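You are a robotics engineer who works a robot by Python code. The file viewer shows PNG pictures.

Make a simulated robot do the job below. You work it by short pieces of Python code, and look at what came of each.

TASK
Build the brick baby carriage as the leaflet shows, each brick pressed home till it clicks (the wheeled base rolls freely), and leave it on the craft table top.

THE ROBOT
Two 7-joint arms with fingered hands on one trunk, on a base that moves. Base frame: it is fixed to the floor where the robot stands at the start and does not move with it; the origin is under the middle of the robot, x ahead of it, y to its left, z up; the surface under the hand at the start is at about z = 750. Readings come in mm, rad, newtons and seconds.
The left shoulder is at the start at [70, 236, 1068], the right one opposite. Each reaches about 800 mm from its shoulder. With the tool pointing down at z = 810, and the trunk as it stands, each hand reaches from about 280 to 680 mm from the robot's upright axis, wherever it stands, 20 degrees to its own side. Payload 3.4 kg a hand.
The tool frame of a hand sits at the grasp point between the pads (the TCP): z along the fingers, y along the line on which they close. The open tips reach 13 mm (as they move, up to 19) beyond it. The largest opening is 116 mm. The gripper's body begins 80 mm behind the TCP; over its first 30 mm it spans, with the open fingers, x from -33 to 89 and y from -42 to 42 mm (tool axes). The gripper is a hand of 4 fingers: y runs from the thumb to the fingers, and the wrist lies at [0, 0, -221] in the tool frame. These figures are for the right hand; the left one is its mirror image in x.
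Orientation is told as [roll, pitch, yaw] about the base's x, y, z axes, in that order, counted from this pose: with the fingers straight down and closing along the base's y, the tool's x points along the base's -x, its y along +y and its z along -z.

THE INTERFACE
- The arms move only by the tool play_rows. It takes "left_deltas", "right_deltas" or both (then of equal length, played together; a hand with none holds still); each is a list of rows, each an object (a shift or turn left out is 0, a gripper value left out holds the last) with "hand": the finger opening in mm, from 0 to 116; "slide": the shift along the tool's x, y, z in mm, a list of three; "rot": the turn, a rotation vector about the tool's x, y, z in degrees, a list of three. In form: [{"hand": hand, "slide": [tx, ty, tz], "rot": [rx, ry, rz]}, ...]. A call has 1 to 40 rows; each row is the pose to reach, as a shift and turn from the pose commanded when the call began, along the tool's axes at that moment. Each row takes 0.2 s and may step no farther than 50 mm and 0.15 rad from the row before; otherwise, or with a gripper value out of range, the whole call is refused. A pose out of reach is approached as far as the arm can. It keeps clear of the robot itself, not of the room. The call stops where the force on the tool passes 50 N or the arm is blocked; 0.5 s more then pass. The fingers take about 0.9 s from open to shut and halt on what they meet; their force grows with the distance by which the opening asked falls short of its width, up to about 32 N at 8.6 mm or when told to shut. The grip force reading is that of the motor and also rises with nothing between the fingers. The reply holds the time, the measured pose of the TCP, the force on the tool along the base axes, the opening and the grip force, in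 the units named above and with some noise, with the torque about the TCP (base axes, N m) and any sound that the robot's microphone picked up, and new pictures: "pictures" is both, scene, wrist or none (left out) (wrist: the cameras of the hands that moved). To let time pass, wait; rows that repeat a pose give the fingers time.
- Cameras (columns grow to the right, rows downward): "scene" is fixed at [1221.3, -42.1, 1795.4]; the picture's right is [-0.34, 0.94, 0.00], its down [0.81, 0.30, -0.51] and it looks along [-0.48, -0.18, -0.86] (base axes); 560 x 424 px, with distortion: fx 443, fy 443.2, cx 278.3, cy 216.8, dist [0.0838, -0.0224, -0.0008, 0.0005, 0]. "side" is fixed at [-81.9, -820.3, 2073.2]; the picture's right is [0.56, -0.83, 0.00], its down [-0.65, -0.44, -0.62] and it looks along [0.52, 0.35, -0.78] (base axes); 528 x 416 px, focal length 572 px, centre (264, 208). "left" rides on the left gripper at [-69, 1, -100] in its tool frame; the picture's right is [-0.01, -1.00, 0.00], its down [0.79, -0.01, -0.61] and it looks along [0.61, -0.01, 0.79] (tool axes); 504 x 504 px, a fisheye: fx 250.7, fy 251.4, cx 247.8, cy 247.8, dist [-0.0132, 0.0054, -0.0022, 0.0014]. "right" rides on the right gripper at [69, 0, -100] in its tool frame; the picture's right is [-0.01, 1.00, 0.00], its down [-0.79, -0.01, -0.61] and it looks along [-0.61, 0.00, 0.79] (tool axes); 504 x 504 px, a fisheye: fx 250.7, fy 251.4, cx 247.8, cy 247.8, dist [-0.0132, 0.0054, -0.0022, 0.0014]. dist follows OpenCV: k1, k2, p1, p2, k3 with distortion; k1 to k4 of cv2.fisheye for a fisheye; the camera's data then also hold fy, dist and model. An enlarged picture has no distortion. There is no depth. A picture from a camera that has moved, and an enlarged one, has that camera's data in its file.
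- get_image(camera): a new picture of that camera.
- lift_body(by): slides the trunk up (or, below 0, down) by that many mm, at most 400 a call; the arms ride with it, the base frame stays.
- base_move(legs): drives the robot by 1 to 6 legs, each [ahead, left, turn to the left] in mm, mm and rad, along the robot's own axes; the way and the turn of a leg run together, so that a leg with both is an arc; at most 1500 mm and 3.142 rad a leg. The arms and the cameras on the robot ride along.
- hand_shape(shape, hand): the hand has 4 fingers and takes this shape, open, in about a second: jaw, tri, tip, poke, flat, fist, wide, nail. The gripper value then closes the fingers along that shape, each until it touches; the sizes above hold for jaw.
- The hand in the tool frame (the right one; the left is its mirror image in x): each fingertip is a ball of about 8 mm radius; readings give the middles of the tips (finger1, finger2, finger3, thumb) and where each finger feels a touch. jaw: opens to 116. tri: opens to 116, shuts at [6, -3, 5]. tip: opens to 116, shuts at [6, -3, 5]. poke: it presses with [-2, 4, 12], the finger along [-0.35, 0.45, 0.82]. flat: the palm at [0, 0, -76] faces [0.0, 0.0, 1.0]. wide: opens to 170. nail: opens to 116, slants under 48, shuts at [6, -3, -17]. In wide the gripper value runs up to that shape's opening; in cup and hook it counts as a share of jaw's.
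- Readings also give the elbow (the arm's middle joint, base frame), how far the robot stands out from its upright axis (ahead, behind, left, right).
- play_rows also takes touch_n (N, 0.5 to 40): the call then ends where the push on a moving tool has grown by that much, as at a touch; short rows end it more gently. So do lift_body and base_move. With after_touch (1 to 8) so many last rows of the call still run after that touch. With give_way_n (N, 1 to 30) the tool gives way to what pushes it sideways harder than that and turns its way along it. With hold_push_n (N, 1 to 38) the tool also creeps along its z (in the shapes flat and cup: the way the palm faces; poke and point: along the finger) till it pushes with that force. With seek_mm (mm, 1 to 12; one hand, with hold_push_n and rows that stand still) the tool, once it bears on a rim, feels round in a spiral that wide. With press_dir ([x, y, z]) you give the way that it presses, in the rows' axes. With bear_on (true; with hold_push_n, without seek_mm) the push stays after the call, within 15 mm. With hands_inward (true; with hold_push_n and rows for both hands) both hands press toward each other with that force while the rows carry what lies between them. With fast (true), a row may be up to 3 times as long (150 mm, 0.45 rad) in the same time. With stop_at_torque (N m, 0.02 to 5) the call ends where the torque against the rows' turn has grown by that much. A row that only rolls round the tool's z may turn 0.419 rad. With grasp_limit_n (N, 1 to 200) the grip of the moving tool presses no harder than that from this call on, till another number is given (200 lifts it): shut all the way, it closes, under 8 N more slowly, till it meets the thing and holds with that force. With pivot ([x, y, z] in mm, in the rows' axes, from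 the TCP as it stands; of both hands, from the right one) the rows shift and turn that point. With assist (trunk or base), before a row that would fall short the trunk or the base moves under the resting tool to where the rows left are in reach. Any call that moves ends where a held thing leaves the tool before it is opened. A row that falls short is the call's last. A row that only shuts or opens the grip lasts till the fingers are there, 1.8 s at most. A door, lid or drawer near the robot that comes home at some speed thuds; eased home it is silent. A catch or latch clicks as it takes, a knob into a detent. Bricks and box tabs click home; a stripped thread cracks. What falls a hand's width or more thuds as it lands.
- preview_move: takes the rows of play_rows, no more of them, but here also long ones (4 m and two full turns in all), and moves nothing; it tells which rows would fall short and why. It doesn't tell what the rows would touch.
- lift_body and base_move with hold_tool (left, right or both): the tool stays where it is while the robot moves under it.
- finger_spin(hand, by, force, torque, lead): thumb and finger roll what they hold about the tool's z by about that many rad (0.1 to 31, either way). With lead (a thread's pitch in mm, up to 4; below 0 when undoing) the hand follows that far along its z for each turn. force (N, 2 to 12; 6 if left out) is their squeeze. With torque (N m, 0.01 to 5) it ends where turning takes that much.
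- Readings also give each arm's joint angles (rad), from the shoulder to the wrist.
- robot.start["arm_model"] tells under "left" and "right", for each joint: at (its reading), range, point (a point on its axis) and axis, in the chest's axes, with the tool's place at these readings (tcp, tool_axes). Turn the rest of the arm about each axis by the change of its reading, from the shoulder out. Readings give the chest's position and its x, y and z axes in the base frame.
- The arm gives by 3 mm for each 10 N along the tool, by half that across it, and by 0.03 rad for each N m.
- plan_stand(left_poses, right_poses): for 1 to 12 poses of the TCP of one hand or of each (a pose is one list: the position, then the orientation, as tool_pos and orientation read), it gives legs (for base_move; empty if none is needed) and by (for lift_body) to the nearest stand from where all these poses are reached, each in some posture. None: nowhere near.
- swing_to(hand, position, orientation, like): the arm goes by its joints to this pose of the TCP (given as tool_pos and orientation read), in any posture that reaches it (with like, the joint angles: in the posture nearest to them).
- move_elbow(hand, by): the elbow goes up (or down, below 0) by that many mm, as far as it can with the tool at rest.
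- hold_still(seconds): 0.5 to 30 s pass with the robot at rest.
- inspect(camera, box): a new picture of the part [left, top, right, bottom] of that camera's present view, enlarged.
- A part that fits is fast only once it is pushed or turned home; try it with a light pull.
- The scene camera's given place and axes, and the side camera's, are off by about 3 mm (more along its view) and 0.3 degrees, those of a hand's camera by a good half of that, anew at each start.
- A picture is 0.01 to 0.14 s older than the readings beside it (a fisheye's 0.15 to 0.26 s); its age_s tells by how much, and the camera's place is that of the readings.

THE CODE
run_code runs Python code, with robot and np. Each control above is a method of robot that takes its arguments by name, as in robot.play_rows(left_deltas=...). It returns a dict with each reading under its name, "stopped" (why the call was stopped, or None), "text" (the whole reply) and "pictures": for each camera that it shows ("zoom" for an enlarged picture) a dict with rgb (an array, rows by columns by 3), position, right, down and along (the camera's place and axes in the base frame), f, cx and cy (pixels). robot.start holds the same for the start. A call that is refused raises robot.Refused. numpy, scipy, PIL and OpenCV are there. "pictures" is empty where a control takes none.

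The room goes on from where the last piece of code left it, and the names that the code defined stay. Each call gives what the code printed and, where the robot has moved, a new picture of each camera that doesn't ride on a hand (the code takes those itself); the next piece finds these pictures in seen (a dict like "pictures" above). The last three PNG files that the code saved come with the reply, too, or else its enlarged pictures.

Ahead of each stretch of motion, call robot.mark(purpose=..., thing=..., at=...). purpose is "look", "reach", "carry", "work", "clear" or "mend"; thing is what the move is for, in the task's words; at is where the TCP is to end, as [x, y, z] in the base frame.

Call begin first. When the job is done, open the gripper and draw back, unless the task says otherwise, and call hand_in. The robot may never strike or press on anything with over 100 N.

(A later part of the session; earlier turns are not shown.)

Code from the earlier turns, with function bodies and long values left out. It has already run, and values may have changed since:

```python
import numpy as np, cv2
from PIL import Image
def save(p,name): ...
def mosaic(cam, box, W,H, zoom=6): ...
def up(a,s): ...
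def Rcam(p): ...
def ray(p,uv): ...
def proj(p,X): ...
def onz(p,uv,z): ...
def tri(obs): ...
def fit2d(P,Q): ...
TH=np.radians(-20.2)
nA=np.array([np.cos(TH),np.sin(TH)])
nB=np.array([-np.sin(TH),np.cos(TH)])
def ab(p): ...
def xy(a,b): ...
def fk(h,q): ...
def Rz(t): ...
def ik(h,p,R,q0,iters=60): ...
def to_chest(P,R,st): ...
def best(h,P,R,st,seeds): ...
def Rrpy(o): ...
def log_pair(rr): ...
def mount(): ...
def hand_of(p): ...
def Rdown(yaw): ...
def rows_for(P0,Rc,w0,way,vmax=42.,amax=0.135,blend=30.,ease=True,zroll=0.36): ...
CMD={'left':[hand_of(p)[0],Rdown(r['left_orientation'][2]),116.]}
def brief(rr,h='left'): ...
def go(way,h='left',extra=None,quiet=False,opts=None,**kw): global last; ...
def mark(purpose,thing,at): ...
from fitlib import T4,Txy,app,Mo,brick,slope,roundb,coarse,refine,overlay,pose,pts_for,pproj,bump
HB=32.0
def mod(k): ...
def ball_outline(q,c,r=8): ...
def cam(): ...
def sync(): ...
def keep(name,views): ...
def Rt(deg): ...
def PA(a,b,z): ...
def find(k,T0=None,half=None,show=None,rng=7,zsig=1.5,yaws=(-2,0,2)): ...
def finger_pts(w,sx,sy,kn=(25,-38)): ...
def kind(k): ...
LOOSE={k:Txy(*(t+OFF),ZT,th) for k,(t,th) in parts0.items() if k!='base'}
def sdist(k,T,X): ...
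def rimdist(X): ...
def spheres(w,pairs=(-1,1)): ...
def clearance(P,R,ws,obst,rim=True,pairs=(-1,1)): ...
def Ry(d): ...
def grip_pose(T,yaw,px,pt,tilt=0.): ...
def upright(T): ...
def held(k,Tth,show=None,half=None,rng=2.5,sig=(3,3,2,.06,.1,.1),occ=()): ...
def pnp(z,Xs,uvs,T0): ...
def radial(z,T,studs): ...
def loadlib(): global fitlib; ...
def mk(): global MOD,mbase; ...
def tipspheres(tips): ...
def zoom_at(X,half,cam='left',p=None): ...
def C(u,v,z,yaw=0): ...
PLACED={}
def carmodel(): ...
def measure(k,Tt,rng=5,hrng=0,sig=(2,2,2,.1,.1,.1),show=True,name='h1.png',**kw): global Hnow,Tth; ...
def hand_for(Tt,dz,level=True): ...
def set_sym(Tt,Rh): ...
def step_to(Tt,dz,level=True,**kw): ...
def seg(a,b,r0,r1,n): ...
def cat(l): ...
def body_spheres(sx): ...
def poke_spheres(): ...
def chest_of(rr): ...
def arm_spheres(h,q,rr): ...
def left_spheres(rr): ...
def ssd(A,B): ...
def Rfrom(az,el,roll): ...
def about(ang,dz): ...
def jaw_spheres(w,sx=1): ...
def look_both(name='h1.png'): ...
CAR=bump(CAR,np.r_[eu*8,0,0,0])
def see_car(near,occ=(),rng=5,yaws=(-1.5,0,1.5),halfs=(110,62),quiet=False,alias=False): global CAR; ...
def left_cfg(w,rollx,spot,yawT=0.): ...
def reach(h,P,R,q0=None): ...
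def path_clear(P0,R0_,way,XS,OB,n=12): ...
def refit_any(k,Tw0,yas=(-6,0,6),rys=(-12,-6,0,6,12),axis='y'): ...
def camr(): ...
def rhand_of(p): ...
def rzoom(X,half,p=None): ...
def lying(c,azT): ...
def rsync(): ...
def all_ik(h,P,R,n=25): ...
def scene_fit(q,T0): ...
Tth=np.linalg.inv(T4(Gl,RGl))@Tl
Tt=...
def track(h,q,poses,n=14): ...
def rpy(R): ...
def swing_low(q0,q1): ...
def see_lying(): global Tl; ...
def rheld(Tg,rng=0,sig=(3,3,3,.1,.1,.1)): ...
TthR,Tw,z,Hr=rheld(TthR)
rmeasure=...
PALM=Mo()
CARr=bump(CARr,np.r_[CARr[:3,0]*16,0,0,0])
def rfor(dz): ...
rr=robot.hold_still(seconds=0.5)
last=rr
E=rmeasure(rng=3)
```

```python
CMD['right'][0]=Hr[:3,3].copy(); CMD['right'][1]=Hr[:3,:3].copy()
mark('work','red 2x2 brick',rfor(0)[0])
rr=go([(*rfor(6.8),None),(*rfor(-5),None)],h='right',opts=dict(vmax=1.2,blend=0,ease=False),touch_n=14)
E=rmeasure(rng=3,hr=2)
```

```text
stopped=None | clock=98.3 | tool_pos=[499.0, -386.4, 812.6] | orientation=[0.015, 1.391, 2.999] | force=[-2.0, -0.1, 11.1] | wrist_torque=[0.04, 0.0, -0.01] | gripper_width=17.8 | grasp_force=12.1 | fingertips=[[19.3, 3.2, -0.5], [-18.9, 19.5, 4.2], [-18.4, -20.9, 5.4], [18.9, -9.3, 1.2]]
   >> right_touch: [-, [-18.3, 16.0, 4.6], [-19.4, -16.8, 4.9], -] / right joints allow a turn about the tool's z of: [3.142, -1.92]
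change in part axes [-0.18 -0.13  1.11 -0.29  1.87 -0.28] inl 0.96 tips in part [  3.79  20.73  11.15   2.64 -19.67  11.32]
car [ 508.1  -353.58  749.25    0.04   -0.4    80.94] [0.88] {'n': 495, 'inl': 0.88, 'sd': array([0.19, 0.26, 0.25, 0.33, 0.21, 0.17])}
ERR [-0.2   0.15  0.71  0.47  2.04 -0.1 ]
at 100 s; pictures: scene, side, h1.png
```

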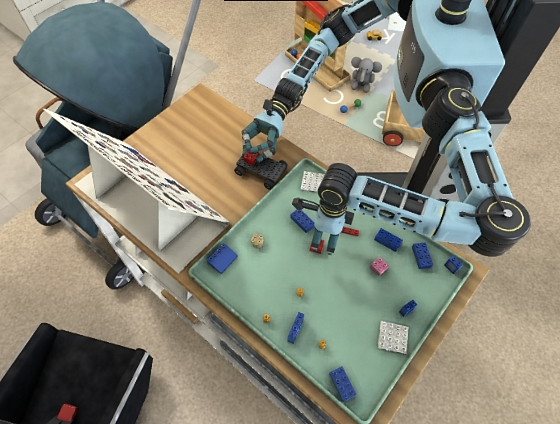

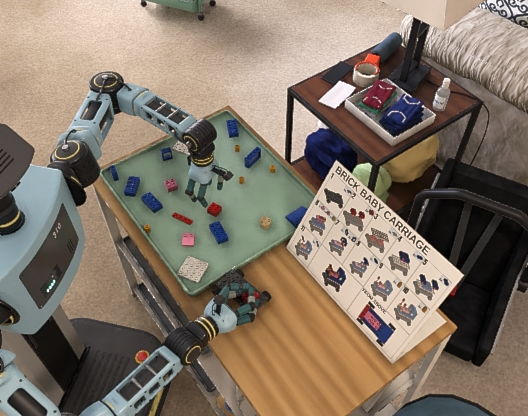

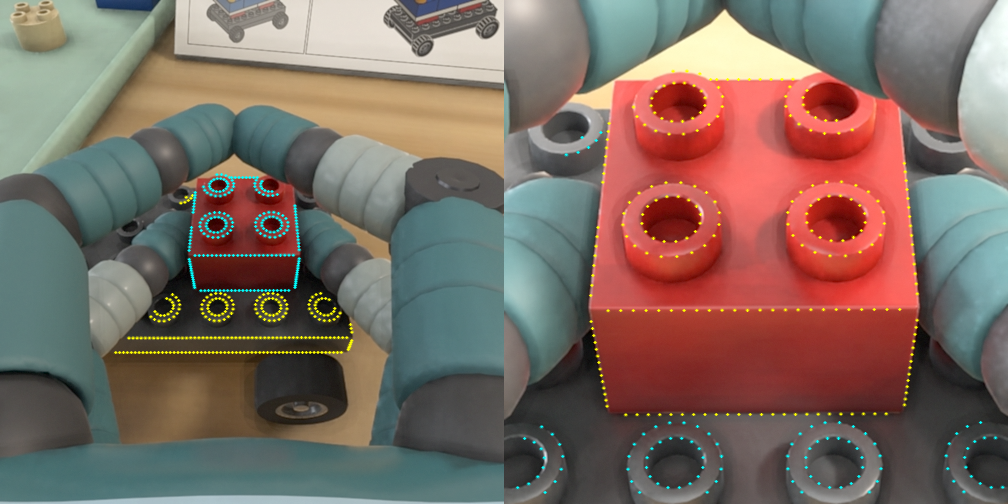

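```python
R=Rrpy(last['right_orientation']); dn=[float(v) for v in R.T@np.array([0,0,-1.])]
rr=robot.play_rows(right_deltas=[dict(hand=6.)]+[{}]*5,hold_push_n=20,press_dir=dn,grasp_limit_n=24); last=rr; brief(rr,'right'); CMD['right'][2]=6.
print([k for k in rr.keys() if not k.startswith(('left','right'))])
E=rmeasure(rng=3,hr=2)
```

```text
stopped=None | clock=107.8 | tool_pos=[499.3, -386.8, 812.4] | orientation=[0.012, 1.391, 2.995] | force=[-1.4, 0.5, 11.3] | wrist_torque=[0.06, 0.01, -0.02] | gripper_width=18.9 | grasp_force=23.8 | fingertips=[[19.4, 1.8, -1.2], [-18.9, 19.5, 4.2], [-18.4, -20.9, 5.4], [19.1, -8.4, -0.6]]
   >> left_mean force: [0.07, 0.0, -0.24] / right_mean force: [-0.64, -0.03, 11.16] / right_touch: [-, [-18.9, 16.4, 5.7], [-18.3, -17.4, 4.7], -] / right joints allow a turn about the tool's z of: [3.142, -1.92]
['stopped', 'text', 'clock', 'trunk travel left (down, up)', 'robot x, y, heading', 'stands out', 'chest position', 'chest axes', 'pictures']
change in part axes [ 0.38 -0.09  0.13 -0.08 -0.64  0.12] inl 0.99 tips in part [  3.57  20.8   11.01   2.34 -19.6   11.14]
car [ 507.31 -354.15  750.34    0.11   -0.37   81.04] [0.9] {'n': 489, 'inl': 0.9, 'sd': array([0.19, 0.3 , 0.32, 0.36, 0.24, 0.19])}
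ERR [-0.11  0.08  0.62  0.34  1.46 -0.07]
at 109 s; pictures: scene, side, h1.png
```

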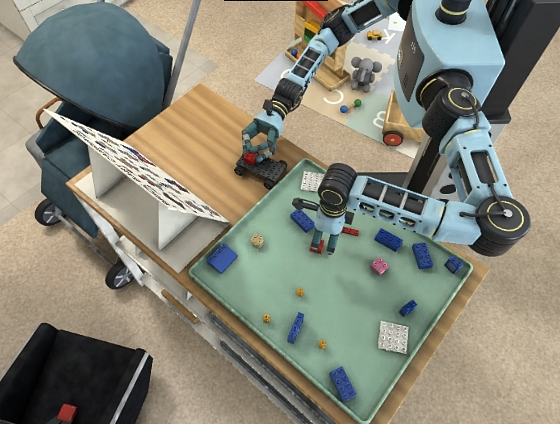

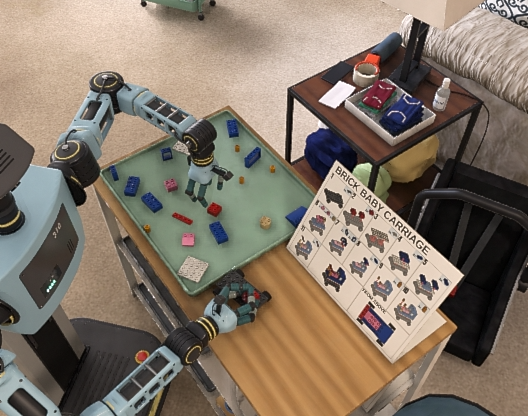

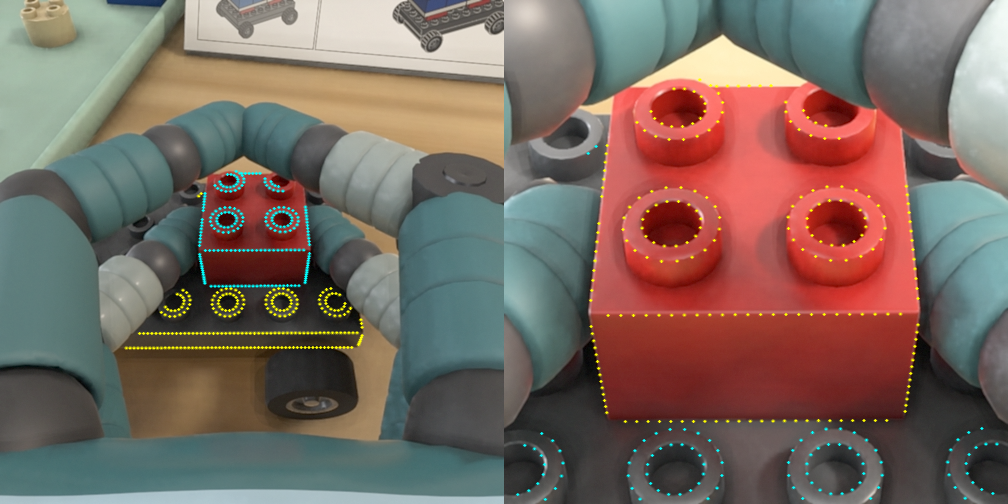

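```python
rr=robot.play_rows(right_deltas=[{}]*6,hold_push_n=20,press_dir=dn); last=rr; brief(rr,'right')
E=rmeasure(rng=3,hr=2)
```

```text
stopped=None | clock=112.6 | tool_pos=[499.6, -385.9, 811.5] | orientation=[0.014, 1.4, 2.997] | force=[-0.6, -0.1, 19.5] | wrist_torque=[0.08, -0.01, -0.03] | gripper_width=18.9 | grasp_force=24.0 | fingertips=[[19.4, 1.8, -1.2], [-18.9, 19.5, 4.2], [-18.4, -20.9, 5.4], [19.1, -8.4, -0.6]]
   >> left_mean force: [0.1, 0.11, -0.06] / right_mean force: [-0.92, -0.09, 16.94] / right_touch: [-, [-19.2, 16.0, 4.9], [-20.3, -17.2, 5.9], -] / right joints allow a turn about the tool's z of: [3.142, -1.92] / heard: click
change in part axes [ 0.09  0.11  0.11 -0.03 -1.14  0.  ] inl 0.99 tips in part [  3.71  20.68  10.84   2.47 -19.72  10.96]
car [ 508.37 -352.8   748.91    0.14   -0.41   81.11] [0.87] {'n': 486, 'inl': 0.87, 'sd': array([0.2 , 0.3 , 0.32, 0.36, 0.24, 0.19])}
ERR [-0.13  0.11  0.34  0.36  0.77 -0.13]
at 114 s; pictures: scene, side, h1.png
```

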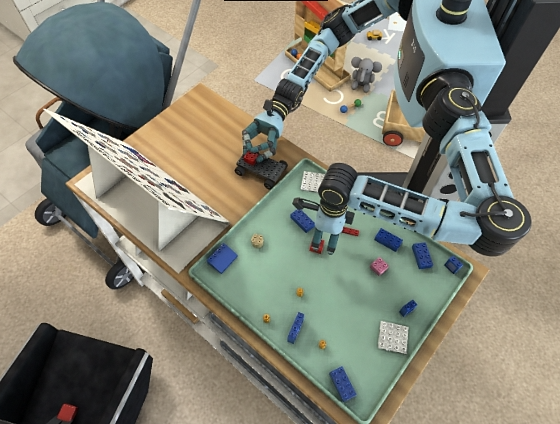

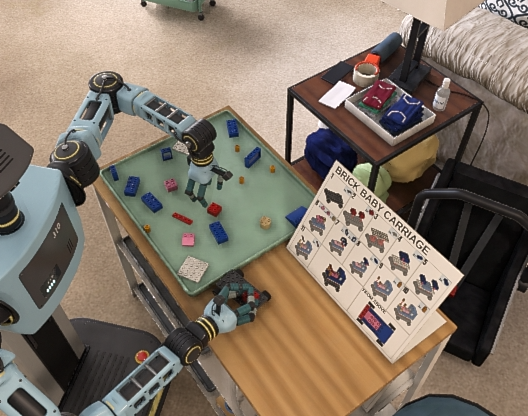

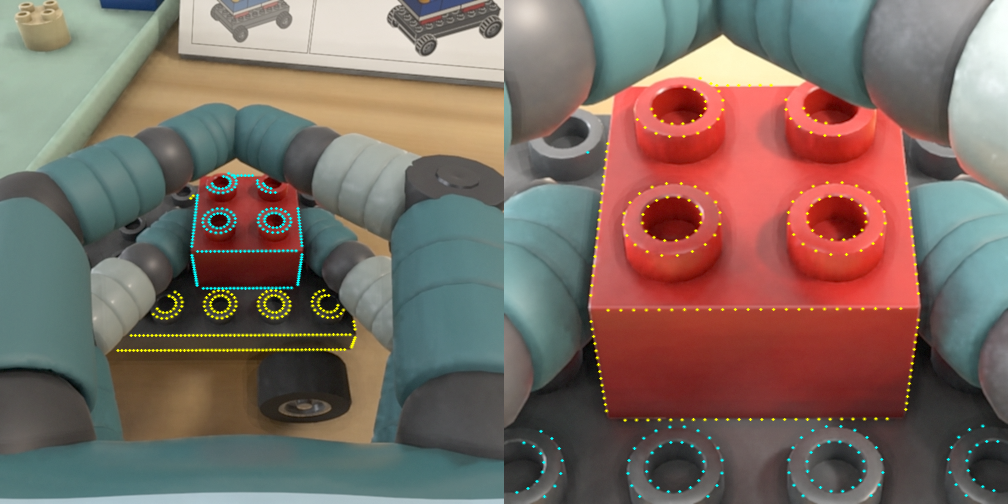

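```python
PLACED['red1']=C(32,32,0); mcar=carmodel(); del LOOSE['red1']
P,R=rsync()
REST=PA(400,-300,900)
mark('clear','red 2x2 brick',REST)
rr=robot.play_rows(right_deltas=[dict(slide=[float(v) for v in R.T@np.array([0,0,3.])],hand=w) for w in (20.,34.,44.)]); last=rr
CMD['right']=[P+[0,0,3],R,44.]
rr=go([(P+[0,0,32]-R[:,2]*8,R,46.),(P+[0,0,55]-R[:,2]*90,R,46.),(REST,Rfrom(12,18,180),46.)],h='right',opts=dict(blend=15))
DW=[{},{}]
def pick_hover_measure(k,**kw):
    T,z=find(k,T0=LOOSE[k],zsig=4,**kw); LOOSE[k]=upright(T); sync(); return LOOSE[k],z
T,z=pick_hover_measure('red2')
ob={n:T_ for n,T_ in LOOSE.items() if n!='red2'}
G,RG=grip_pose(T,-90,-19,[0,0,14]); print(clearance(G,RG,(46,24,0),ob))
qc=zoom_at(app(CAR,[0,0,HB]),46,cam='scene')
Image.fromarray(np.hstack([overlay(z,[(mod('red'),T)],s=1),np.asarray(up(qc['rgb'],1).resize((666,504)))])).save('h1.png')
```

```text
stopped=None | clock=120.2 | tool_pos=[272.8, -421.0, 896.7] | orientation=[0.004, 1.25, 3.008] | force=[-0.7, -0.3, 0.6] | wrist_torque=[0.05, 0.0, -0.02] | gripper_width=46.2 | grasp_force=0.1 | fingertips=[[18.4, 31.0, 4.8], [-18.1, 31.8, 4.0], [-18.7, -31.7, 4.7], [17.9, -31.6, 5.2]]
   >> right joints allow a turn about the tool's z of: [6.283, -0.698]
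red2 [ 691.4  -125.14  752.74   -0.08    0.03    2.49] inl 1.0 sd [0.07 0.08 0.25] shift [ 1.67  0.73 -0.26]
(np.float64(21.7), 'blueA')
at 120 s; pictures: scene, side, h1.png
```

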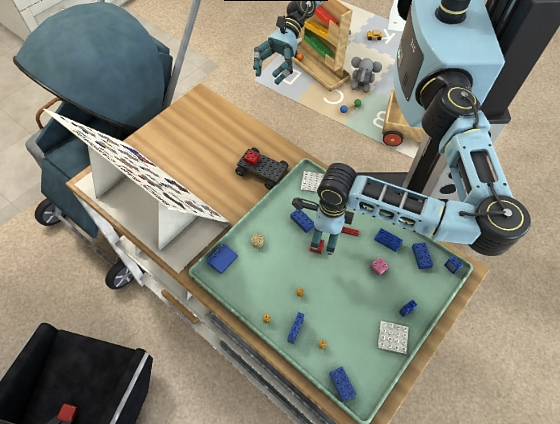

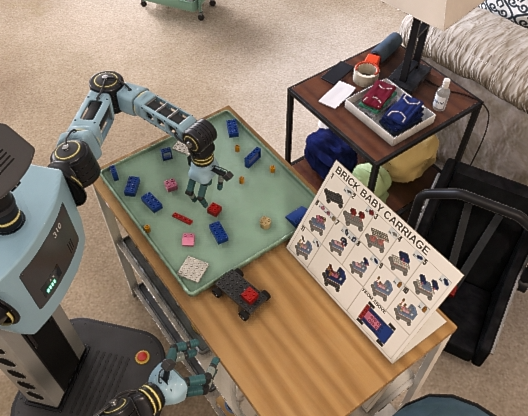

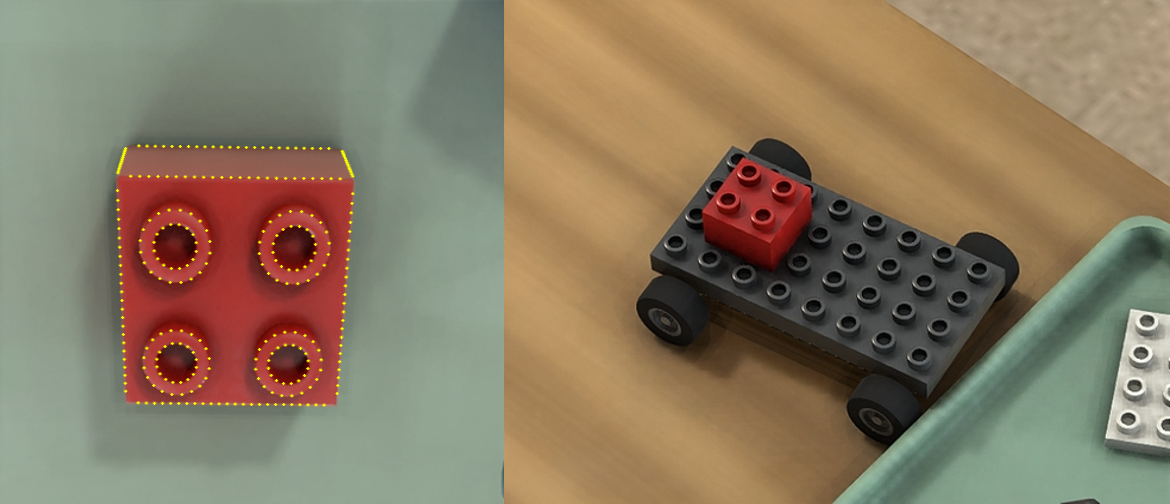

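```python
NAMES={'red':'red 2x2 brick','wp':'white 4x4 plate','blue':'blue 2x4 brick','pink':'pink 2x2 brick','pslope':'pink slope brick','tan':'tan round brick','or':'orange round brick','win4':'wide blue window','win2':'small blue window','rplate':'red 1x4 plate','roof':'blue roof slope'}
def nm(k): return NAMES[kind(k)]
def tips_in_part(): return app(np.linalg.inv(Tth),np.array(last['left_fingertips']))
def grasp(k,yaw,px,pt,tilt,wopen,wpart,force,wshut=0.,show=True):
    global Tth
    T=LOOSE[k]; G,RG=grip_pose(T,yaw,px,pt,tilt); P=CMD['left'][0]
    mark('reach',nm(k),G)
    h_=min(16,max(4,(P[2]-G[2])*0.55))
    rr=go([(G+[0,0,h_],RG,wopen),(G,RG,wopen)],extra=[dict(hand=wopen),dict(hand=wpart+3.),dict(hand=wshut)],opts=dict(vmax=14,blend=6),grasp_limit_n=force)
    Tg=np.linalg.inv(T4(G,RG))@T
    Tth,Tw,z=held(k,Tg,rng=3); print('tips in part',tips_in_part().round(1).tolist())
    if show: Image.fromarray(np.hstack([overlay(z,[(mod(k),Tw)],s=1),zoom_at(Tw[:3,3]+[0,0,12],115)['rgb']])).save('h1.png')
    return rr
rr=grasp('red2',-90,-19,[0,0,14],0,46.,31.6,22)
```

```text
stopped=None | clock=123.4 | tool_pos=[690.3, -110.1, 774.4] | orientation=[-0.002, -0.006, -1.524] | force=[0.2, 0.2, 2.4] | wrist_torque=[-0.04, -0.03, -0.04] | gripper_width=15.5 | grasp_force=0.1 | fingertips=[[-18.9, 23.0, 4.4], [18.7, 8.6, 5.1], [18.5, -10.4, 4.9], [-17.3, -18.3, 5.5]]
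   >> left_mean force: [-0.36, 0.22, 1.84] / right_mean force: [-0.16, 0.03, -0.08] / left joints allow a turn about the tool's z of: [1.571, -4.363]
   rows 9 cam-hand [ 690.41 -106.43  772.83] off cmd [-0.17 -0.28  1.09] rot(deg) [-0.22 -0.01  0.19] q [1.616, 1.765, -1.852, 2.19, -1.717, 1.375, -1.438] chest z 1065.7
held red2 world [ 692.66 -123.97  752.73    0.16    0.18    2.31] change in part axes [ 1.43  1.45 -1.16  0.39  0.18 -0.38] inl 0.98 sd [0.11 0.09 0.16 0.19 0.31 0.18]
tips in part [[21.5, -1.1, 15.8], [6.9, 36.4, 14.8], [-12.1, 36.1, 15.0], [-19.8, 0.2, 14.6]]
at 123 s; pictures: scene, side, h1.png
```

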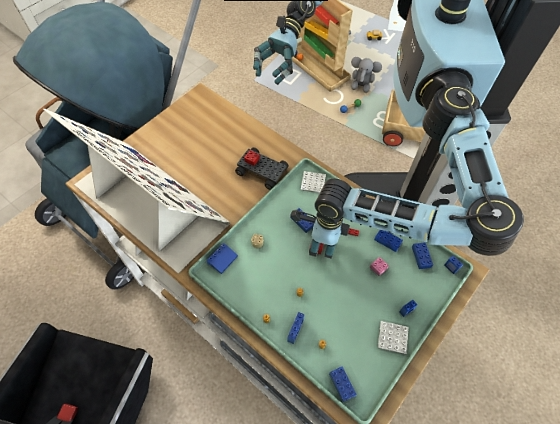

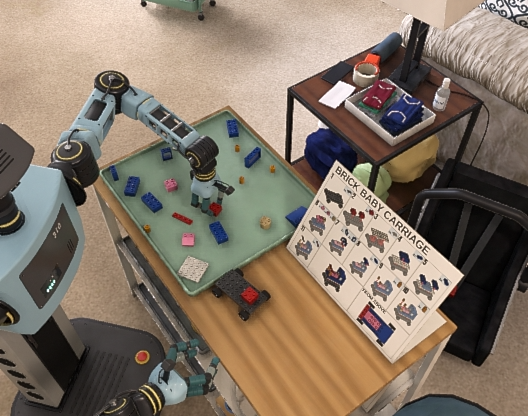

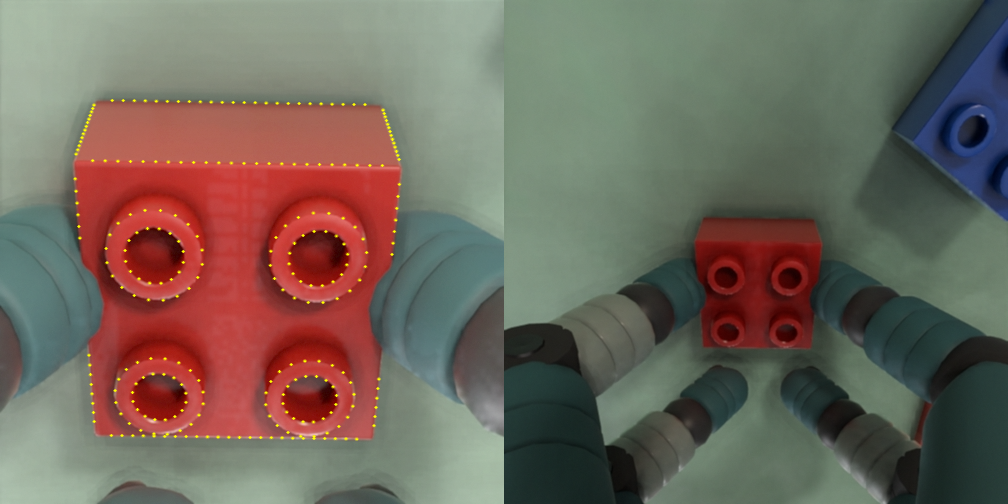

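```python
rr=robot.hold_still(seconds=0.6); last=rr; brief(rr)
Tth,Tw,z=held('red2',Tth,rng=2); print('tips in part',tips_in_part().round(1).tolist())
Image.fromarray(np.hstack([overlay(z,[(mod('red'),Tw)],s=1),zoom_at(Tw[:3,3]+[0,0,12],115)['rgb']])).save('h1.png')
```

```text
stopped=None | clock=124.0 | tool_pos=[690.5, -110.1, 774.0] | orientation=[-0.003, -0.005, -1.524] | force=[-0.4, 1.0, 5.4] | wrist_torque=[-0.1, -0.01, -0.03] | gripper_width=11.8 | grasp_force=19.2 | fingertips=[[-18.2, 21.6, 5.3], [19.2, 5.7, 4.1], [18.6, -5.6, 4.6], [-18.0, -15.8, 4.8]]
   >> left_mean force: [-0.22, 0.27, 2.82] / right_mean force: [-0.41, -0.07, 0.18]
held red2 world [ 692.06 -123.63  752.36    0.09    0.14    2.33] change in part axes [-0.08 -0.08  0.7  -0.   -0.06  0.01] inl 0.99 sd [0.11 0.09 0.16 0.19 0.31 0.18]
tips in part [[20.2, -0.3, 14.2], [4.1, 37.0, 15.1], [-7.2, 36.3, 14.6], [-17.2, -0.4, 14.6]]
at 124 s; pictures: scene, side, h1.png
```

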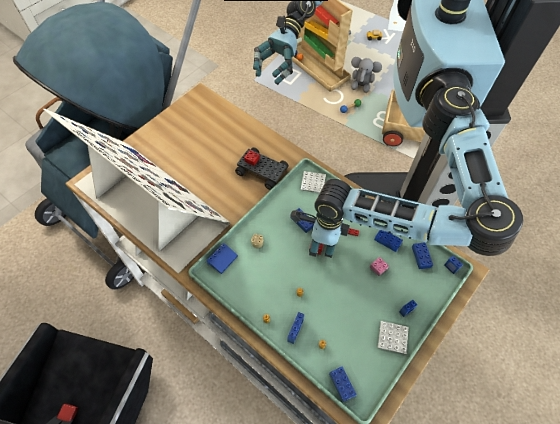

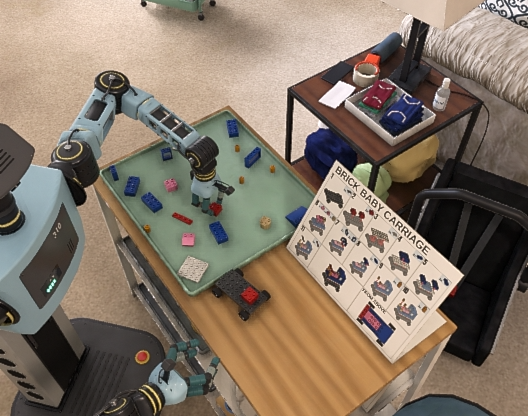

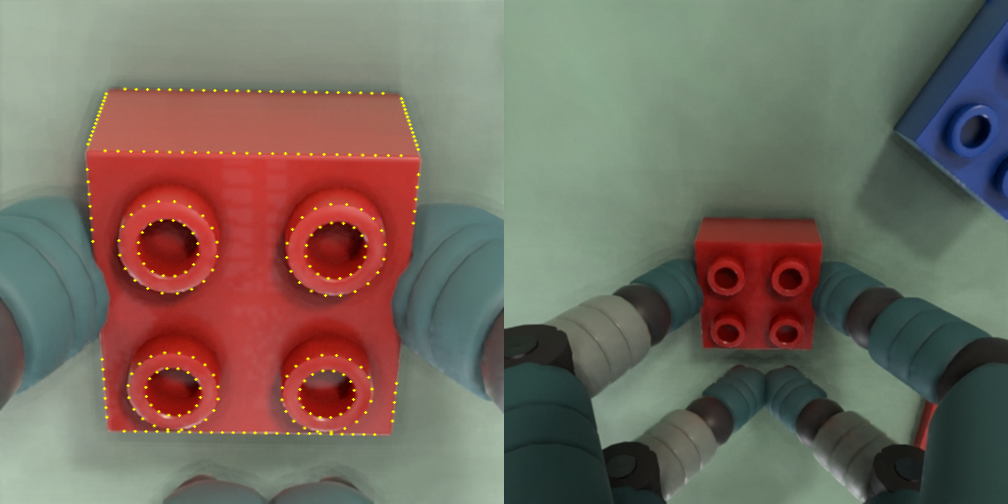

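```python
print({k:v for k,v in last.items() if 'touch' in k})
rr=robot.play_rows(left_deltas=[{},{}],grasp_limit_n=10); last=rr; brief(rr)
Tth,Tw,z=held('red2',Tth,rng=2); print('tips in part',tips_in_part().round(1).tolist())
qc=zoom_at(Tw[:3,3]+[0,0,12],46,cam='scene')
Image.fromarray(np.hstack([z['rgb'],np.asarray(up(qc['rgb'][100:324,140:420],1).resize((630,504)))])).save('h1.png')
```

```text
{}
stopped=None | clock=125.0 | tool_pos=[691.1, -108.8, 773.0] | orientation=[-0.003, -0.005, -1.524] | force=[-1.0, -0.6, 0.5] | wrist_torque=[-0.02, 0.01, 0.04] | gripper_width=11.2 | grasp_force=10.7 | fingertips=[[-19.4, 20.0, 4.3], [19.0, 1.0, 3.0], [18.5, -8.3, 5.6], [-18.0, -16.0, 4.3]]
   >> left_mean force: [-0.01, -0.05, 0.96] / left_touch: [[-18.9, 17.9, 3.9], -, -, [-17.6, -13.2, 3.9]] / right_mean force: [0.38, -0.01, -0.25] / left joints allow a turn about the tool's z of: [1.571, -4.363]
held red2 world [ 691.46 -123.55  753.13    0.08    1.3     2.18] change in part axes [ 0.04  0.1   1.12 -0.05  1.09 -0.24] inl 0.98 sd [0.11 0.09 0.16 0.19 0.31 0.18]
tips in part [[18.3, -1.6, 14.4], [-1.1, 36.6, 15.1], [-10.3, 36.0, 12.3], [-17.7, -0.6, 13.7]]
at 125 s; pictures: scene, side, h1.png
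```

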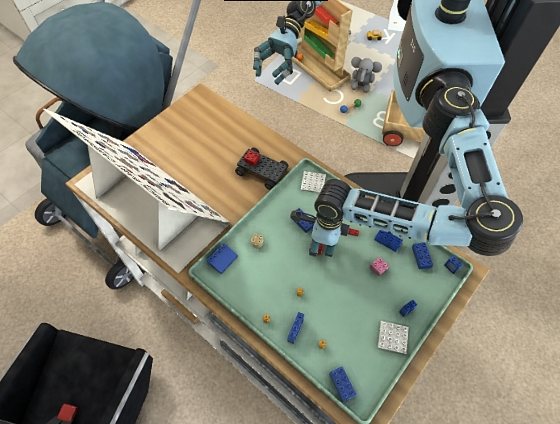

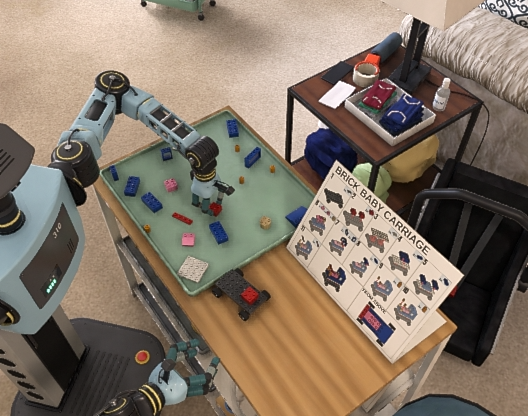

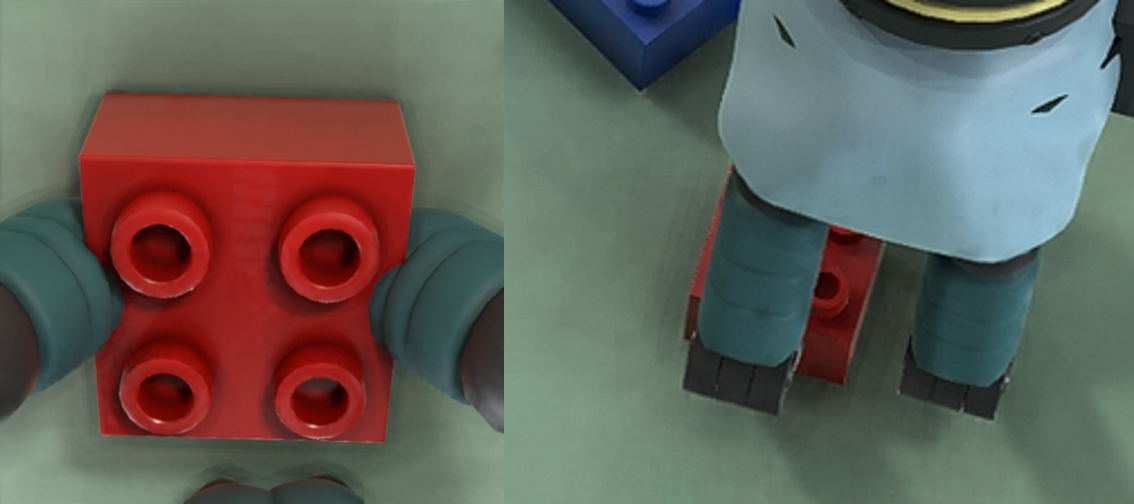

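```python
P,R=sync(); CMD['left'][2]=0.
Tt=set_sym(C(96,32,0),Rt(-80)); Hnow=T4(P,R); CAR=upright(CAR)
mark('carry',nm('red2'),hand_for(Tt,0,False)[0])
rr=go([(P+[0,0,14],R,None)],extra=DW,opts=dict(vmax=7))
Tth,Tw,z=held('red2',Tth,rng=2); print('tips in part',tips_in_part().round(1).tolist())
Image.fromarray(z['rgb']).save('h1.png')
```

```text
stopped=None | clock=126.2 | tool_pos=[692.3, -107.8, 787.8] | orientation=[-0.003, -0.003, -1.524] | force=[-0.2, -0.7, 0.2] | wrist_torque=[0.0, -0.03, 0.01] | gripper_width=11.4 | grasp_force=9.9 | fingertips=[[-19.4, 20.0, 4.3], [18.6, -0.9, 2.3], [18.7, -7.3, 5.4], [-18.5, -15.3, 4.0]]
   >> left_mean force: [-0.05, -0.3, 0.14] / left_touch: [[-19.1, 17.9, 4.0], -, -, [-17.8, -12.6, 4.1]] / right_mean force: [0.16, -0.24, 0.02] / left joints allow a turn about the tool's z of: [1.571, -4.363]
   rows 5 cam-hand [ 691.12 -105.81  786.2 ] off cmd [1.89 0.21 0.81] rot(deg) [-0.06 -0.14 -0.19] q [1.628, 1.777, -1.817, 2.201, -1.693, 1.419, -1.445] chest z 1065.4
held red2 world [ 693.44 -123.24  767.9     0.1     0.8     1.96] change in part axes [ 0.11  0.13 -0.06  0.09 -0.35 -0.03] inl 0.98 sd [0.11 0.09 0.16 0.19 0.31 0.18]
tips in part [[18.3, -1.7, 14.4], [-3.0, 36.1, 15.8], [-9.4, 36.1, 12.6], [-17.0, -1.2, 14.2]]
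at 126 s; pictures: scene, side, h1.png
```

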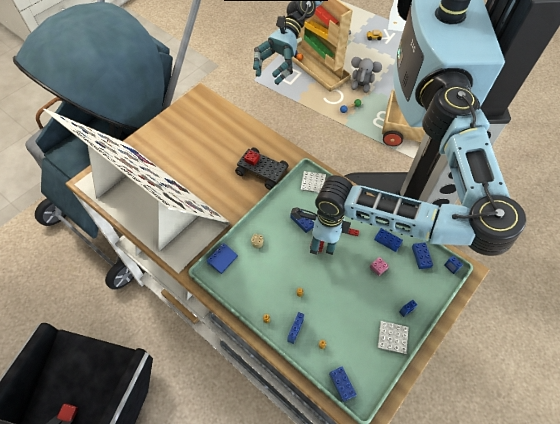

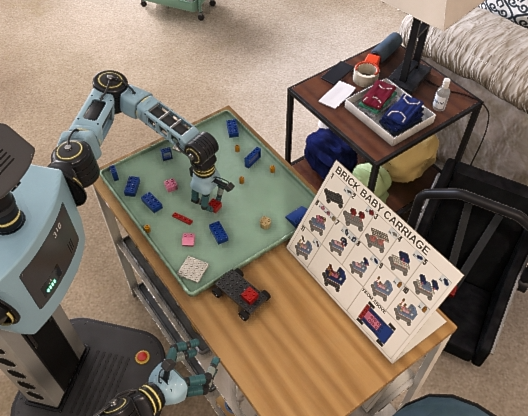

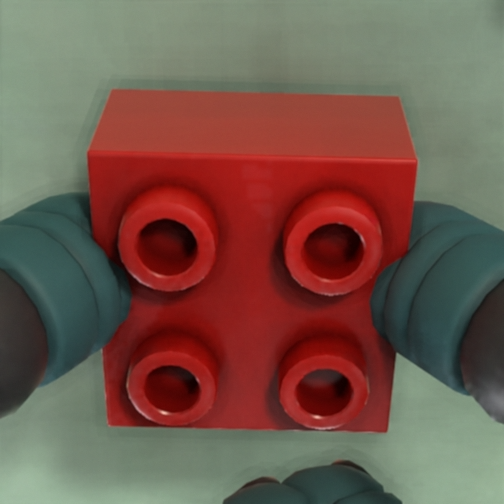

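```python
def carry(k,Tt,zsafe,dz=13,via=(),level=False,alias=False,vmax=36,**kw):
    global Hnow
    P,R=sync(); Hnow=T4(P,R); G,RG=hand_for(Tt,dz,level)
    drop=P[2]-(Hnow@Tth)[2,3]; zs_=zsafe+drop
    way=[(np.r_[P[:2],min(zs_,P[2]+32)],R,None)]+list(via)+[(np.r_[G[:2],max(zs_,G[2]+14)],RG,None),(G,RG,None)]
    t=robot.preview_move(left_deltas=rows_for(*CMD['left'],way,vmax=vmax,blend=14))['text'].split('\n')[0]
    if not t.startswith('every'): print(t); return None
    mark('carry',nm(k),hand_for(Tt,0,level)[0])
    rr=go(way,extra=DW,opts=dict(vmax=vmax,blend=14),**kw)
    return measure(k,Tt,rng=6,hrng=1.5,alias=alias)
def press(k,Tt,touch=12,level=False,top=None,**kw):
    CMD['left'][0]=Hnow[:3,3].copy(); CMD['left'][1]=Hnow[:3,:3].copy()
    E=np.linalg.inv(CAR@Tt)@Hnow@Tth; d=E[2,3]
    G1,RG=hand_for(Tt,top or max(6.5,d-max(2.,np.abs(E[:2,3]).max())),level); G2,_=hand_for(Tt,-5,level)
    mark('work',nm(k),hand_for(Tt,0,level)[0])
    rr=go([(G1,RG,None),(G2,RG,None)],opts=dict(vmax=1.5,amax=.02,blend=0,ease=False),touch_n=touch,**kw)
    return rr
def push(F,n=6,**kw):
    global last
    R=Rrpy(last['left_orientation']); rr=robot.play_rows(left_deltas=[{}]*n,hold_push_n=F,press_dir=[float(v) for v in R.T@np.array([0,0,-1.])],**kw); last=rr; brief(rr); return rr
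E=carry('red2',Tt,812,alias=True)
```

```text
stopped=None | clock=128.9 | tool_pos=[509.2, -304.7, 809.7] | orientation=[0.003, -0.003, -1.724] | force=[0.2, 0.9, -0.2] | wrist_torque=[0.02, 0.02, 0.02] | gripper_width=11.5 | grasp_force=9.8 | fingertips=[[-19.4, 20.0, 4.3], [18.6, -0.9, 2.3], [18.7, -7.3, 5.4], [-18.5, -15.3, 4.0]]
   >> left_mean force: [-0.11, -0.61, -0.35] / left_touch: [[-19.0, 17.4, 3.6], -, -, [-18.4, -13.1, 3.9]] / right_mean force: [0.24, 0.06, 0.3] / left joints allow a turn about the tool's z of: [1.92, -4.014]
   rows 12 cam-hand [ 510.48 -301.52  807.39] off cmd [-0.69  2.06 -3.27] rot(deg) [ 0.28 -0.28  0.03] q [1.641, 0.833, -1.751, 1.902, -1.573, 1.435, -1.014] chest z 1063.0
held red2 world [ 509.4  -319.29  789.34    0.18    0.61   -9.49] change in part axes [ 0.05 -0.31  0.35 -0.25  0.03 -0.04] inl 0.99 sd [0.11 0.09 0.16 0.19 0.31 0.19]
car [ 506.92 -349.69  745.67    0.08    0.29   80.63] moved [ 3.32 -1.68 -1.69] inl [0.86, 0.95, 0.71] n 1022 sd [0.07 0.08 0.1 ]
ERR part vs place (x,y,z,rx,ry,rz) [-2.56 -1.82 11.83  0.47  0.53 -0.13]
at 129 s; pictures: scene, side, h1.png
```

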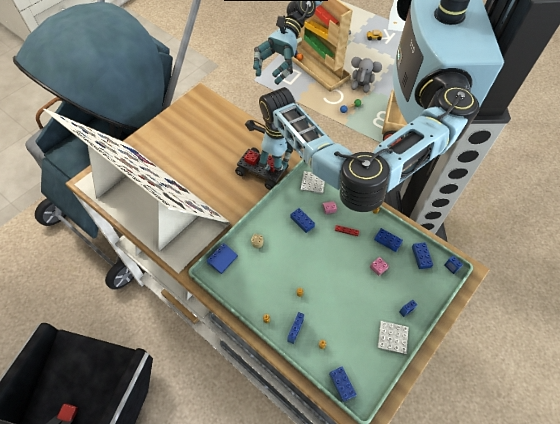

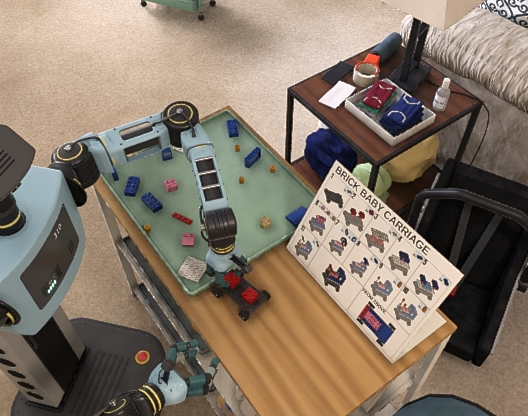

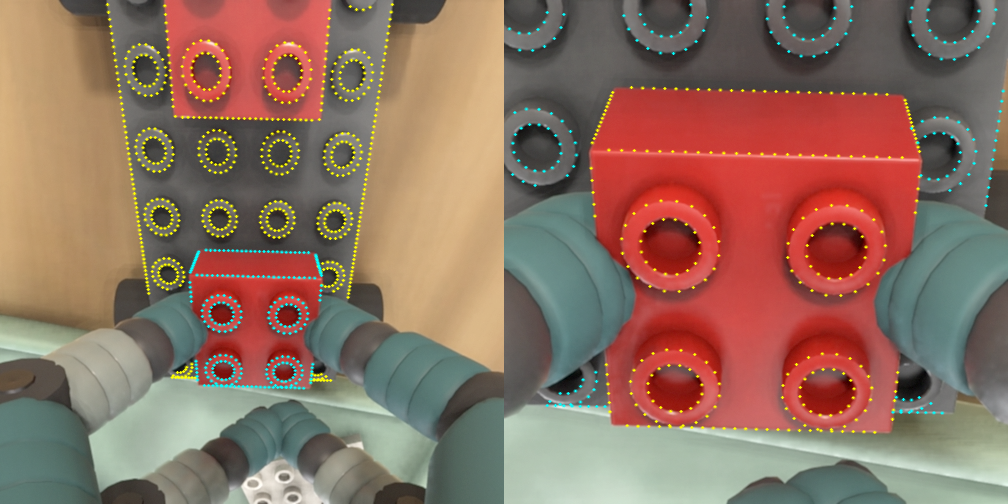

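```python
def fine(k,Tt,dz=7.,level=False,**kw):
    CMD['left'][0]=Hnow[:3,3].copy(); CMD['left'][1]=Hnow[:3,:3].copy()
    G,RG=hand_for(Tt,dz,level)
    rr=go([(G,RG,None)],extra=DW,opts=dict(vmax=5,amax=.03),quiet=True)
    return measure(k,Tt,rng=2.5,yaws=(0,),**kw)
E=fine('red2',Tt)
if np.abs(E[:2,3]).max()<1.6:
    rr=press('red2',Tt,touch=12)
    if 'click' not in rr['text']: rr=push(20)
    E=measure('red2',Tt,rng=2.5,yaws=(0,),hrng=2); print('tips in part',tips_in_part().round(1).tolist())
```

```text
held red2 world [ 512.92 -320.28  786.      0.14    0.61   -9.42] change in part axes [ 0.02 -0.02  0.1   0.02 -0.08 -0.02] inl 0.98 sd [0.11 0.09 0.16 0.19 0.31 0.19]
car [ 507.21 -350.13  746.66    0.14    0.07   80.68] moved [-0.4  -0.36  0.99] inl [0.94] n 997 sd [0.06 0.08 0.1 ]
ERR part vs place (x,y,z,rx,ry,rz) [ 0.7  -1.66  7.38  0.21  0.47 -0.1 ]
at 130 s; pictures: scene, side, h1.png
```

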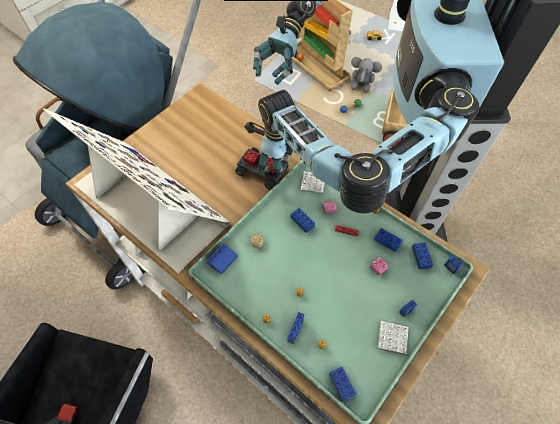

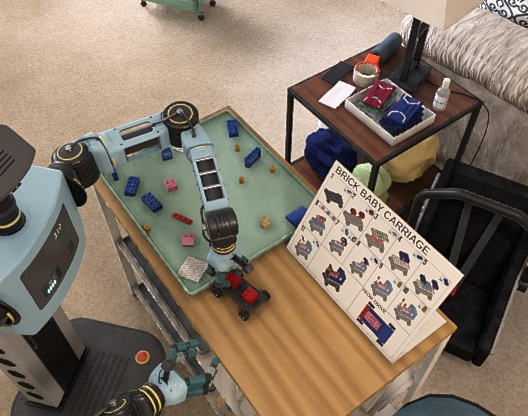

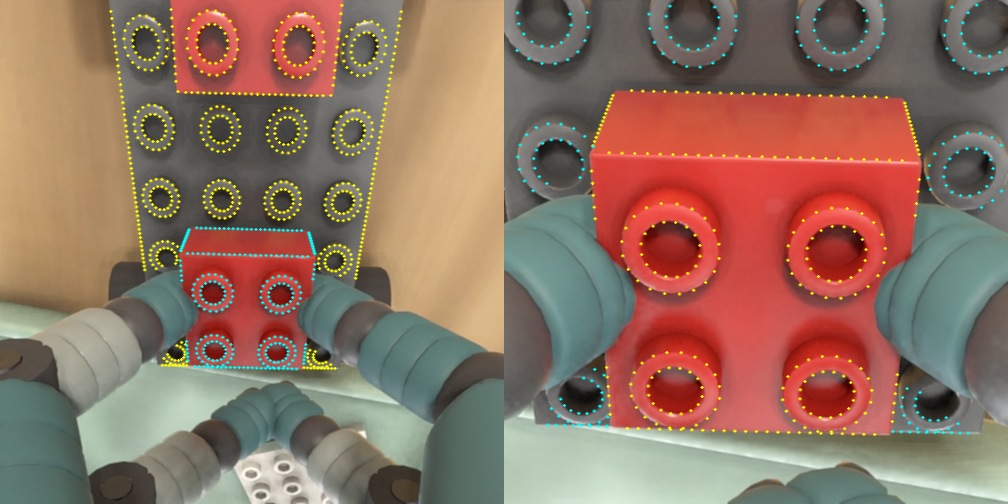

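```python
E=fine('red2',Tt,dz=6.2,show=False)
if np.abs(E[:2,3]).max()<1.1:
    rr=press('red2',Tt,touch=12,top=5.3)
    if 'click' not in rr['text']: rr=push(20)
E=measure('red2',Tt,rng=2.5,yaws=(0,),hrng=2); print('tips in part',tips_in_part().round(1).tolist())
```

```text
held red2 world [ 511.22 -317.33  784.62    0.07    0.6    -9.51] change in part axes [-0.    0.01 -0.01  0.    0.01 -0.  ] inl 0.97 sd [0.11 0.09 0.16 0.19 0.31 0.19]
car [ 505.79 -348.84  746.58    0.15    0.13   80.65] moved [ 1.05  1.61 -0.07] inl [0.94] n 1007 sd [0.06 0.08 0.1 ]
ERR part vs place (x,y,z,rx,ry,rz) [ 0.14 -0.11  6.11  0.2   0.44 -0.15]
stopped=None | clock=132.3 | tool_pos=[513.3, -303.3, 797.2] | orientation=[0.006, -0.01, -1.725] | force=[0.3, 0.1, 9.6] | wrist_torque=[-0.23, -0.05, 0.01] | gripper_width=12.1 | grasp_force=9.5 | fingertips=[[-19.4, 20.0, 4.3], [18.6, -0.9, 2.3], [18.7, -7.3, 5.4], [-18.0, -14.6, 3.2]]
   >> left_touch: [[-18.7, 19.6, 4.7], -, -, [-18.3, -12.5, 3.6]] / left joints allow a turn about the tool's z of: [1.92, -4.014]
   rows 8 cam-hand [ 511.95 -298.94  796.43] off cmd [-0.17  0.45  4.99] rot(deg) [-0.51 -0.04 -0.2 ] q [1.618, 0.843, -1.761, 1.906, -1.604, 1.405, -1.016] chest z 1064.1
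stopped=None | clock=133.8 | tool_pos=[511.9, -303.0, 797.7] | orientation=[0.002, -0.012, -1.721] | force=[1.6, -0.4, 19.2] | wrist_torque=[-0.28, -0.07, 0.0] | gripper_width=12.7 | grasp_force=10.0 | fingertips=[[-19.4, 20.0, 4.3], [18.6, -0.9, 2.3], [18.7, -7.3, 5.4], [-18.0, -14.6, 3.2]]
   >> left_mean force: [0.28, -0.13, 16.23] / left_touch: [[-20.3, 18.8, 5.9], -, -, [-18.1, -12.6, 3.8]] / right_mean force: [0.13, -0.03, 0.22] / left joints allow a turn about the tool's z of: [1.92, -4.014] / heard: click
held red2 world [ 511.72 -319.62  779.86   -0.03    0.23   -9.37] change in part axes [ 0.06 -0.01  1.72  0.43 -0.4   0.12] inl 0.98 sd [0.11 0.09 0.16 0.19 0.31 0.19]
car [ 506.38 -351.41  747.93    0.32    0.1    80.75] moved [-2.44 -1.    1.35] inl [0.89] n 1021 sd [0.07 0.07 0.11]
ERR part vs place (x,y,z,rx,ry,rz) [-0.01  0.18 -0.01  0.08 -0.08 -0.12]
tips in part [[18.3, -1.3, 12.1], [-3.0, 36.5, 13.5], [-9.4, 36.5, 10.4], [-16.4, -0.3, 12.9]]
at 134 s; pictures: scene, side, h1.png
```

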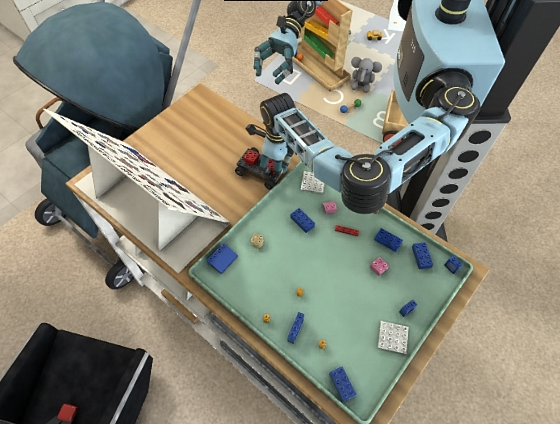

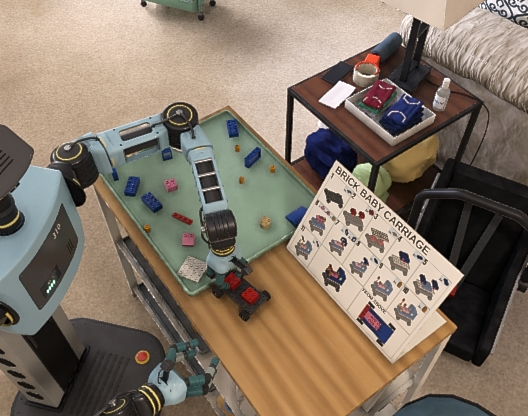

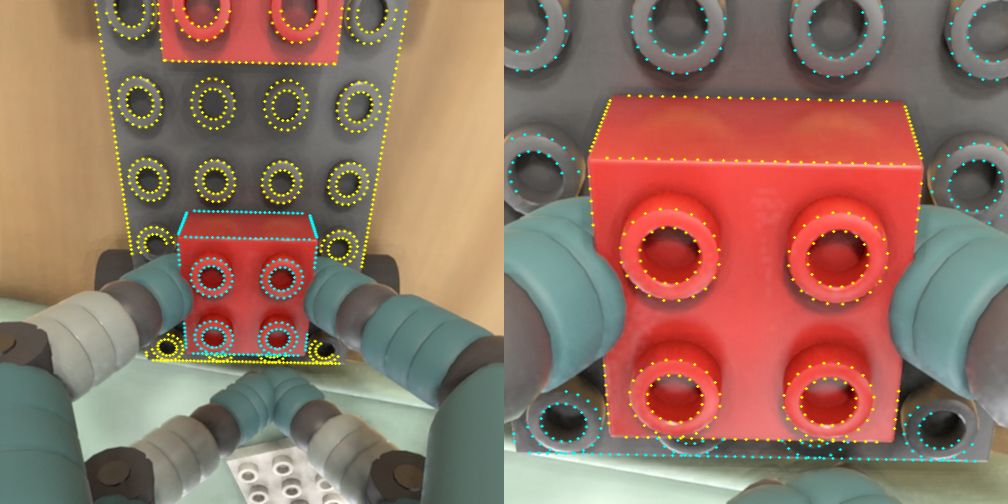

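```python
PLACED['red2']=C(96,32,0); mcar=carmodel(); del LOOSE['red2']
def yawT(k,yaw): return round((pose(LOOSE[k])[5]-np.degrees(TH)+yaw+180)%360-180)
def options(k,yaws,cfgs,ws):
    ob={n:T for n,T in LOOSE.items() if n!=k}
    for yaw in yaws:
        o=[]
        for px,pt,tl in cfgs:
            c=clearance(*grip_pose(LOOSE[k],yaw,px,pt,tl),ws,ob); o.append(f"px{px} tilt{tl}: {float(c[0])} {c[1]}")
        print(k,'yaw',yaw,'table',yawT(k,yaw),' | '.join(o))
for k in ('wpN','wpF'): options(k,(0,90,180,270),[(0,[0,0,8.5],0)],(74,58))
for k in ('blueA','blueB','blueC','blueD'):
    options(k,(0,180),[(0,[0,0,14],0)],(44,24))
    options(k,(90,270),[(-19,[0,0,14],0),(-19,[0,0,14],20)],(76,56,30,0))
```

```text
wpN yaw 0 table 30 px0 tilt0: -11.5 rim
wpN yaw 90 table 120 px0 tilt0: -14.2 rim
wpN yaw 180 table -150 px0 tilt0: -11.5 rim
wpN yaw 270 table -60 px0 tilt0: -14.2 rim
wpF yaw 0 table 28 px0 tilt0: -14.7 rim
wpF yaw 90 table 118 px0 tilt0: -9.0 win2A
wpF yaw 180 table -152 px0 tilt0: -14.7 rim
wpF yaw 270 table -62 px0 tilt0: -9.0 win2A
blueA yaw 0 table 81 px0 tilt0: 17.5 pslope
blueA yaw 180 table -99 px0 tilt0: 17.5 pslope
blueA yaw 90 table 171 px-19 tilt0: 45.0 rim | px-19 tilt20: 43.7 rplate
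blueA yaw 270 table -9 px-19 tilt0: 18.5 pslope | px-19 tilt20: 21.9 pslope
blueB yaw 0 table 96 px0 tilt0: 12.4 rim
blueB yaw 180 table -84 px0 tilt0: 12.4 rim
blueB yaw 90 table -174 px-19 tilt0: 11.9 blueC | px-19 tilt20: 8.9 blueC
blueB yaw 270 table 6 px-19 tilt0: 7.1 rim | px-19 tilt20: 12.7 rim
blueC yaw 0 table 48 px0 tilt0: -3.6 rim
blueC yaw 180 table -132 px0 tilt0: -3.6 rim
blueC yaw 90 table 138 px-19 tilt0: -7.3 blueB | px-19 tilt20: -0.8 rim
blueC yaw 270 table -42 px-19 tilt0: -10.0 rim | px-19 tilt20: 1.8 rim
blueD yaw 0 table 65 px0 tilt0: -10.0 rim
blueD yaw 180 table -115 px0 tilt0: -10.0 rim
blueD yaw 90 table 155 px-19 tilt0: -10.0 rim | px-19 tilt20: -4.1 rim
blueD yaw 270 table -25 px-19 tilt0: -4.1 rim | px-19 tilt20: -4.4 rim
at 134 s; pictures: none, as the robot has not moved
```

```python
def rect(p,a0,a1,b0,b1,z,s=4.,off=(0,0)):
    aa,bb=np.meshgrid(np.arange(a0,a1,1/s),np.arange(b0,b1,1/s),indexing='ij'); XY=aa[...,None]*nA+bb[...,None]*nB+off
    X=np.concatenate([XY,np.full(aa.shape+(1,),z)],-1).reshape(-1,3); uv=(proj(p,X)-(0 if p.get('model') else .5)).reshape(*aa.shape,2).astype(np.float32)
    return cv2.remap(np.asarray(p['rgb'],np.uint8),uv[...,0],uv[...,1],cv2.INTER_LINEAR)
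import matplotlib
```

```text
Traceback (most recent call last):
  File "code78", line 6, in <module>
    import matplotlib
ModuleNotFoundError: No module named 'matplotlib'
at 134 s; pictures: none, as the robot has not moved
```

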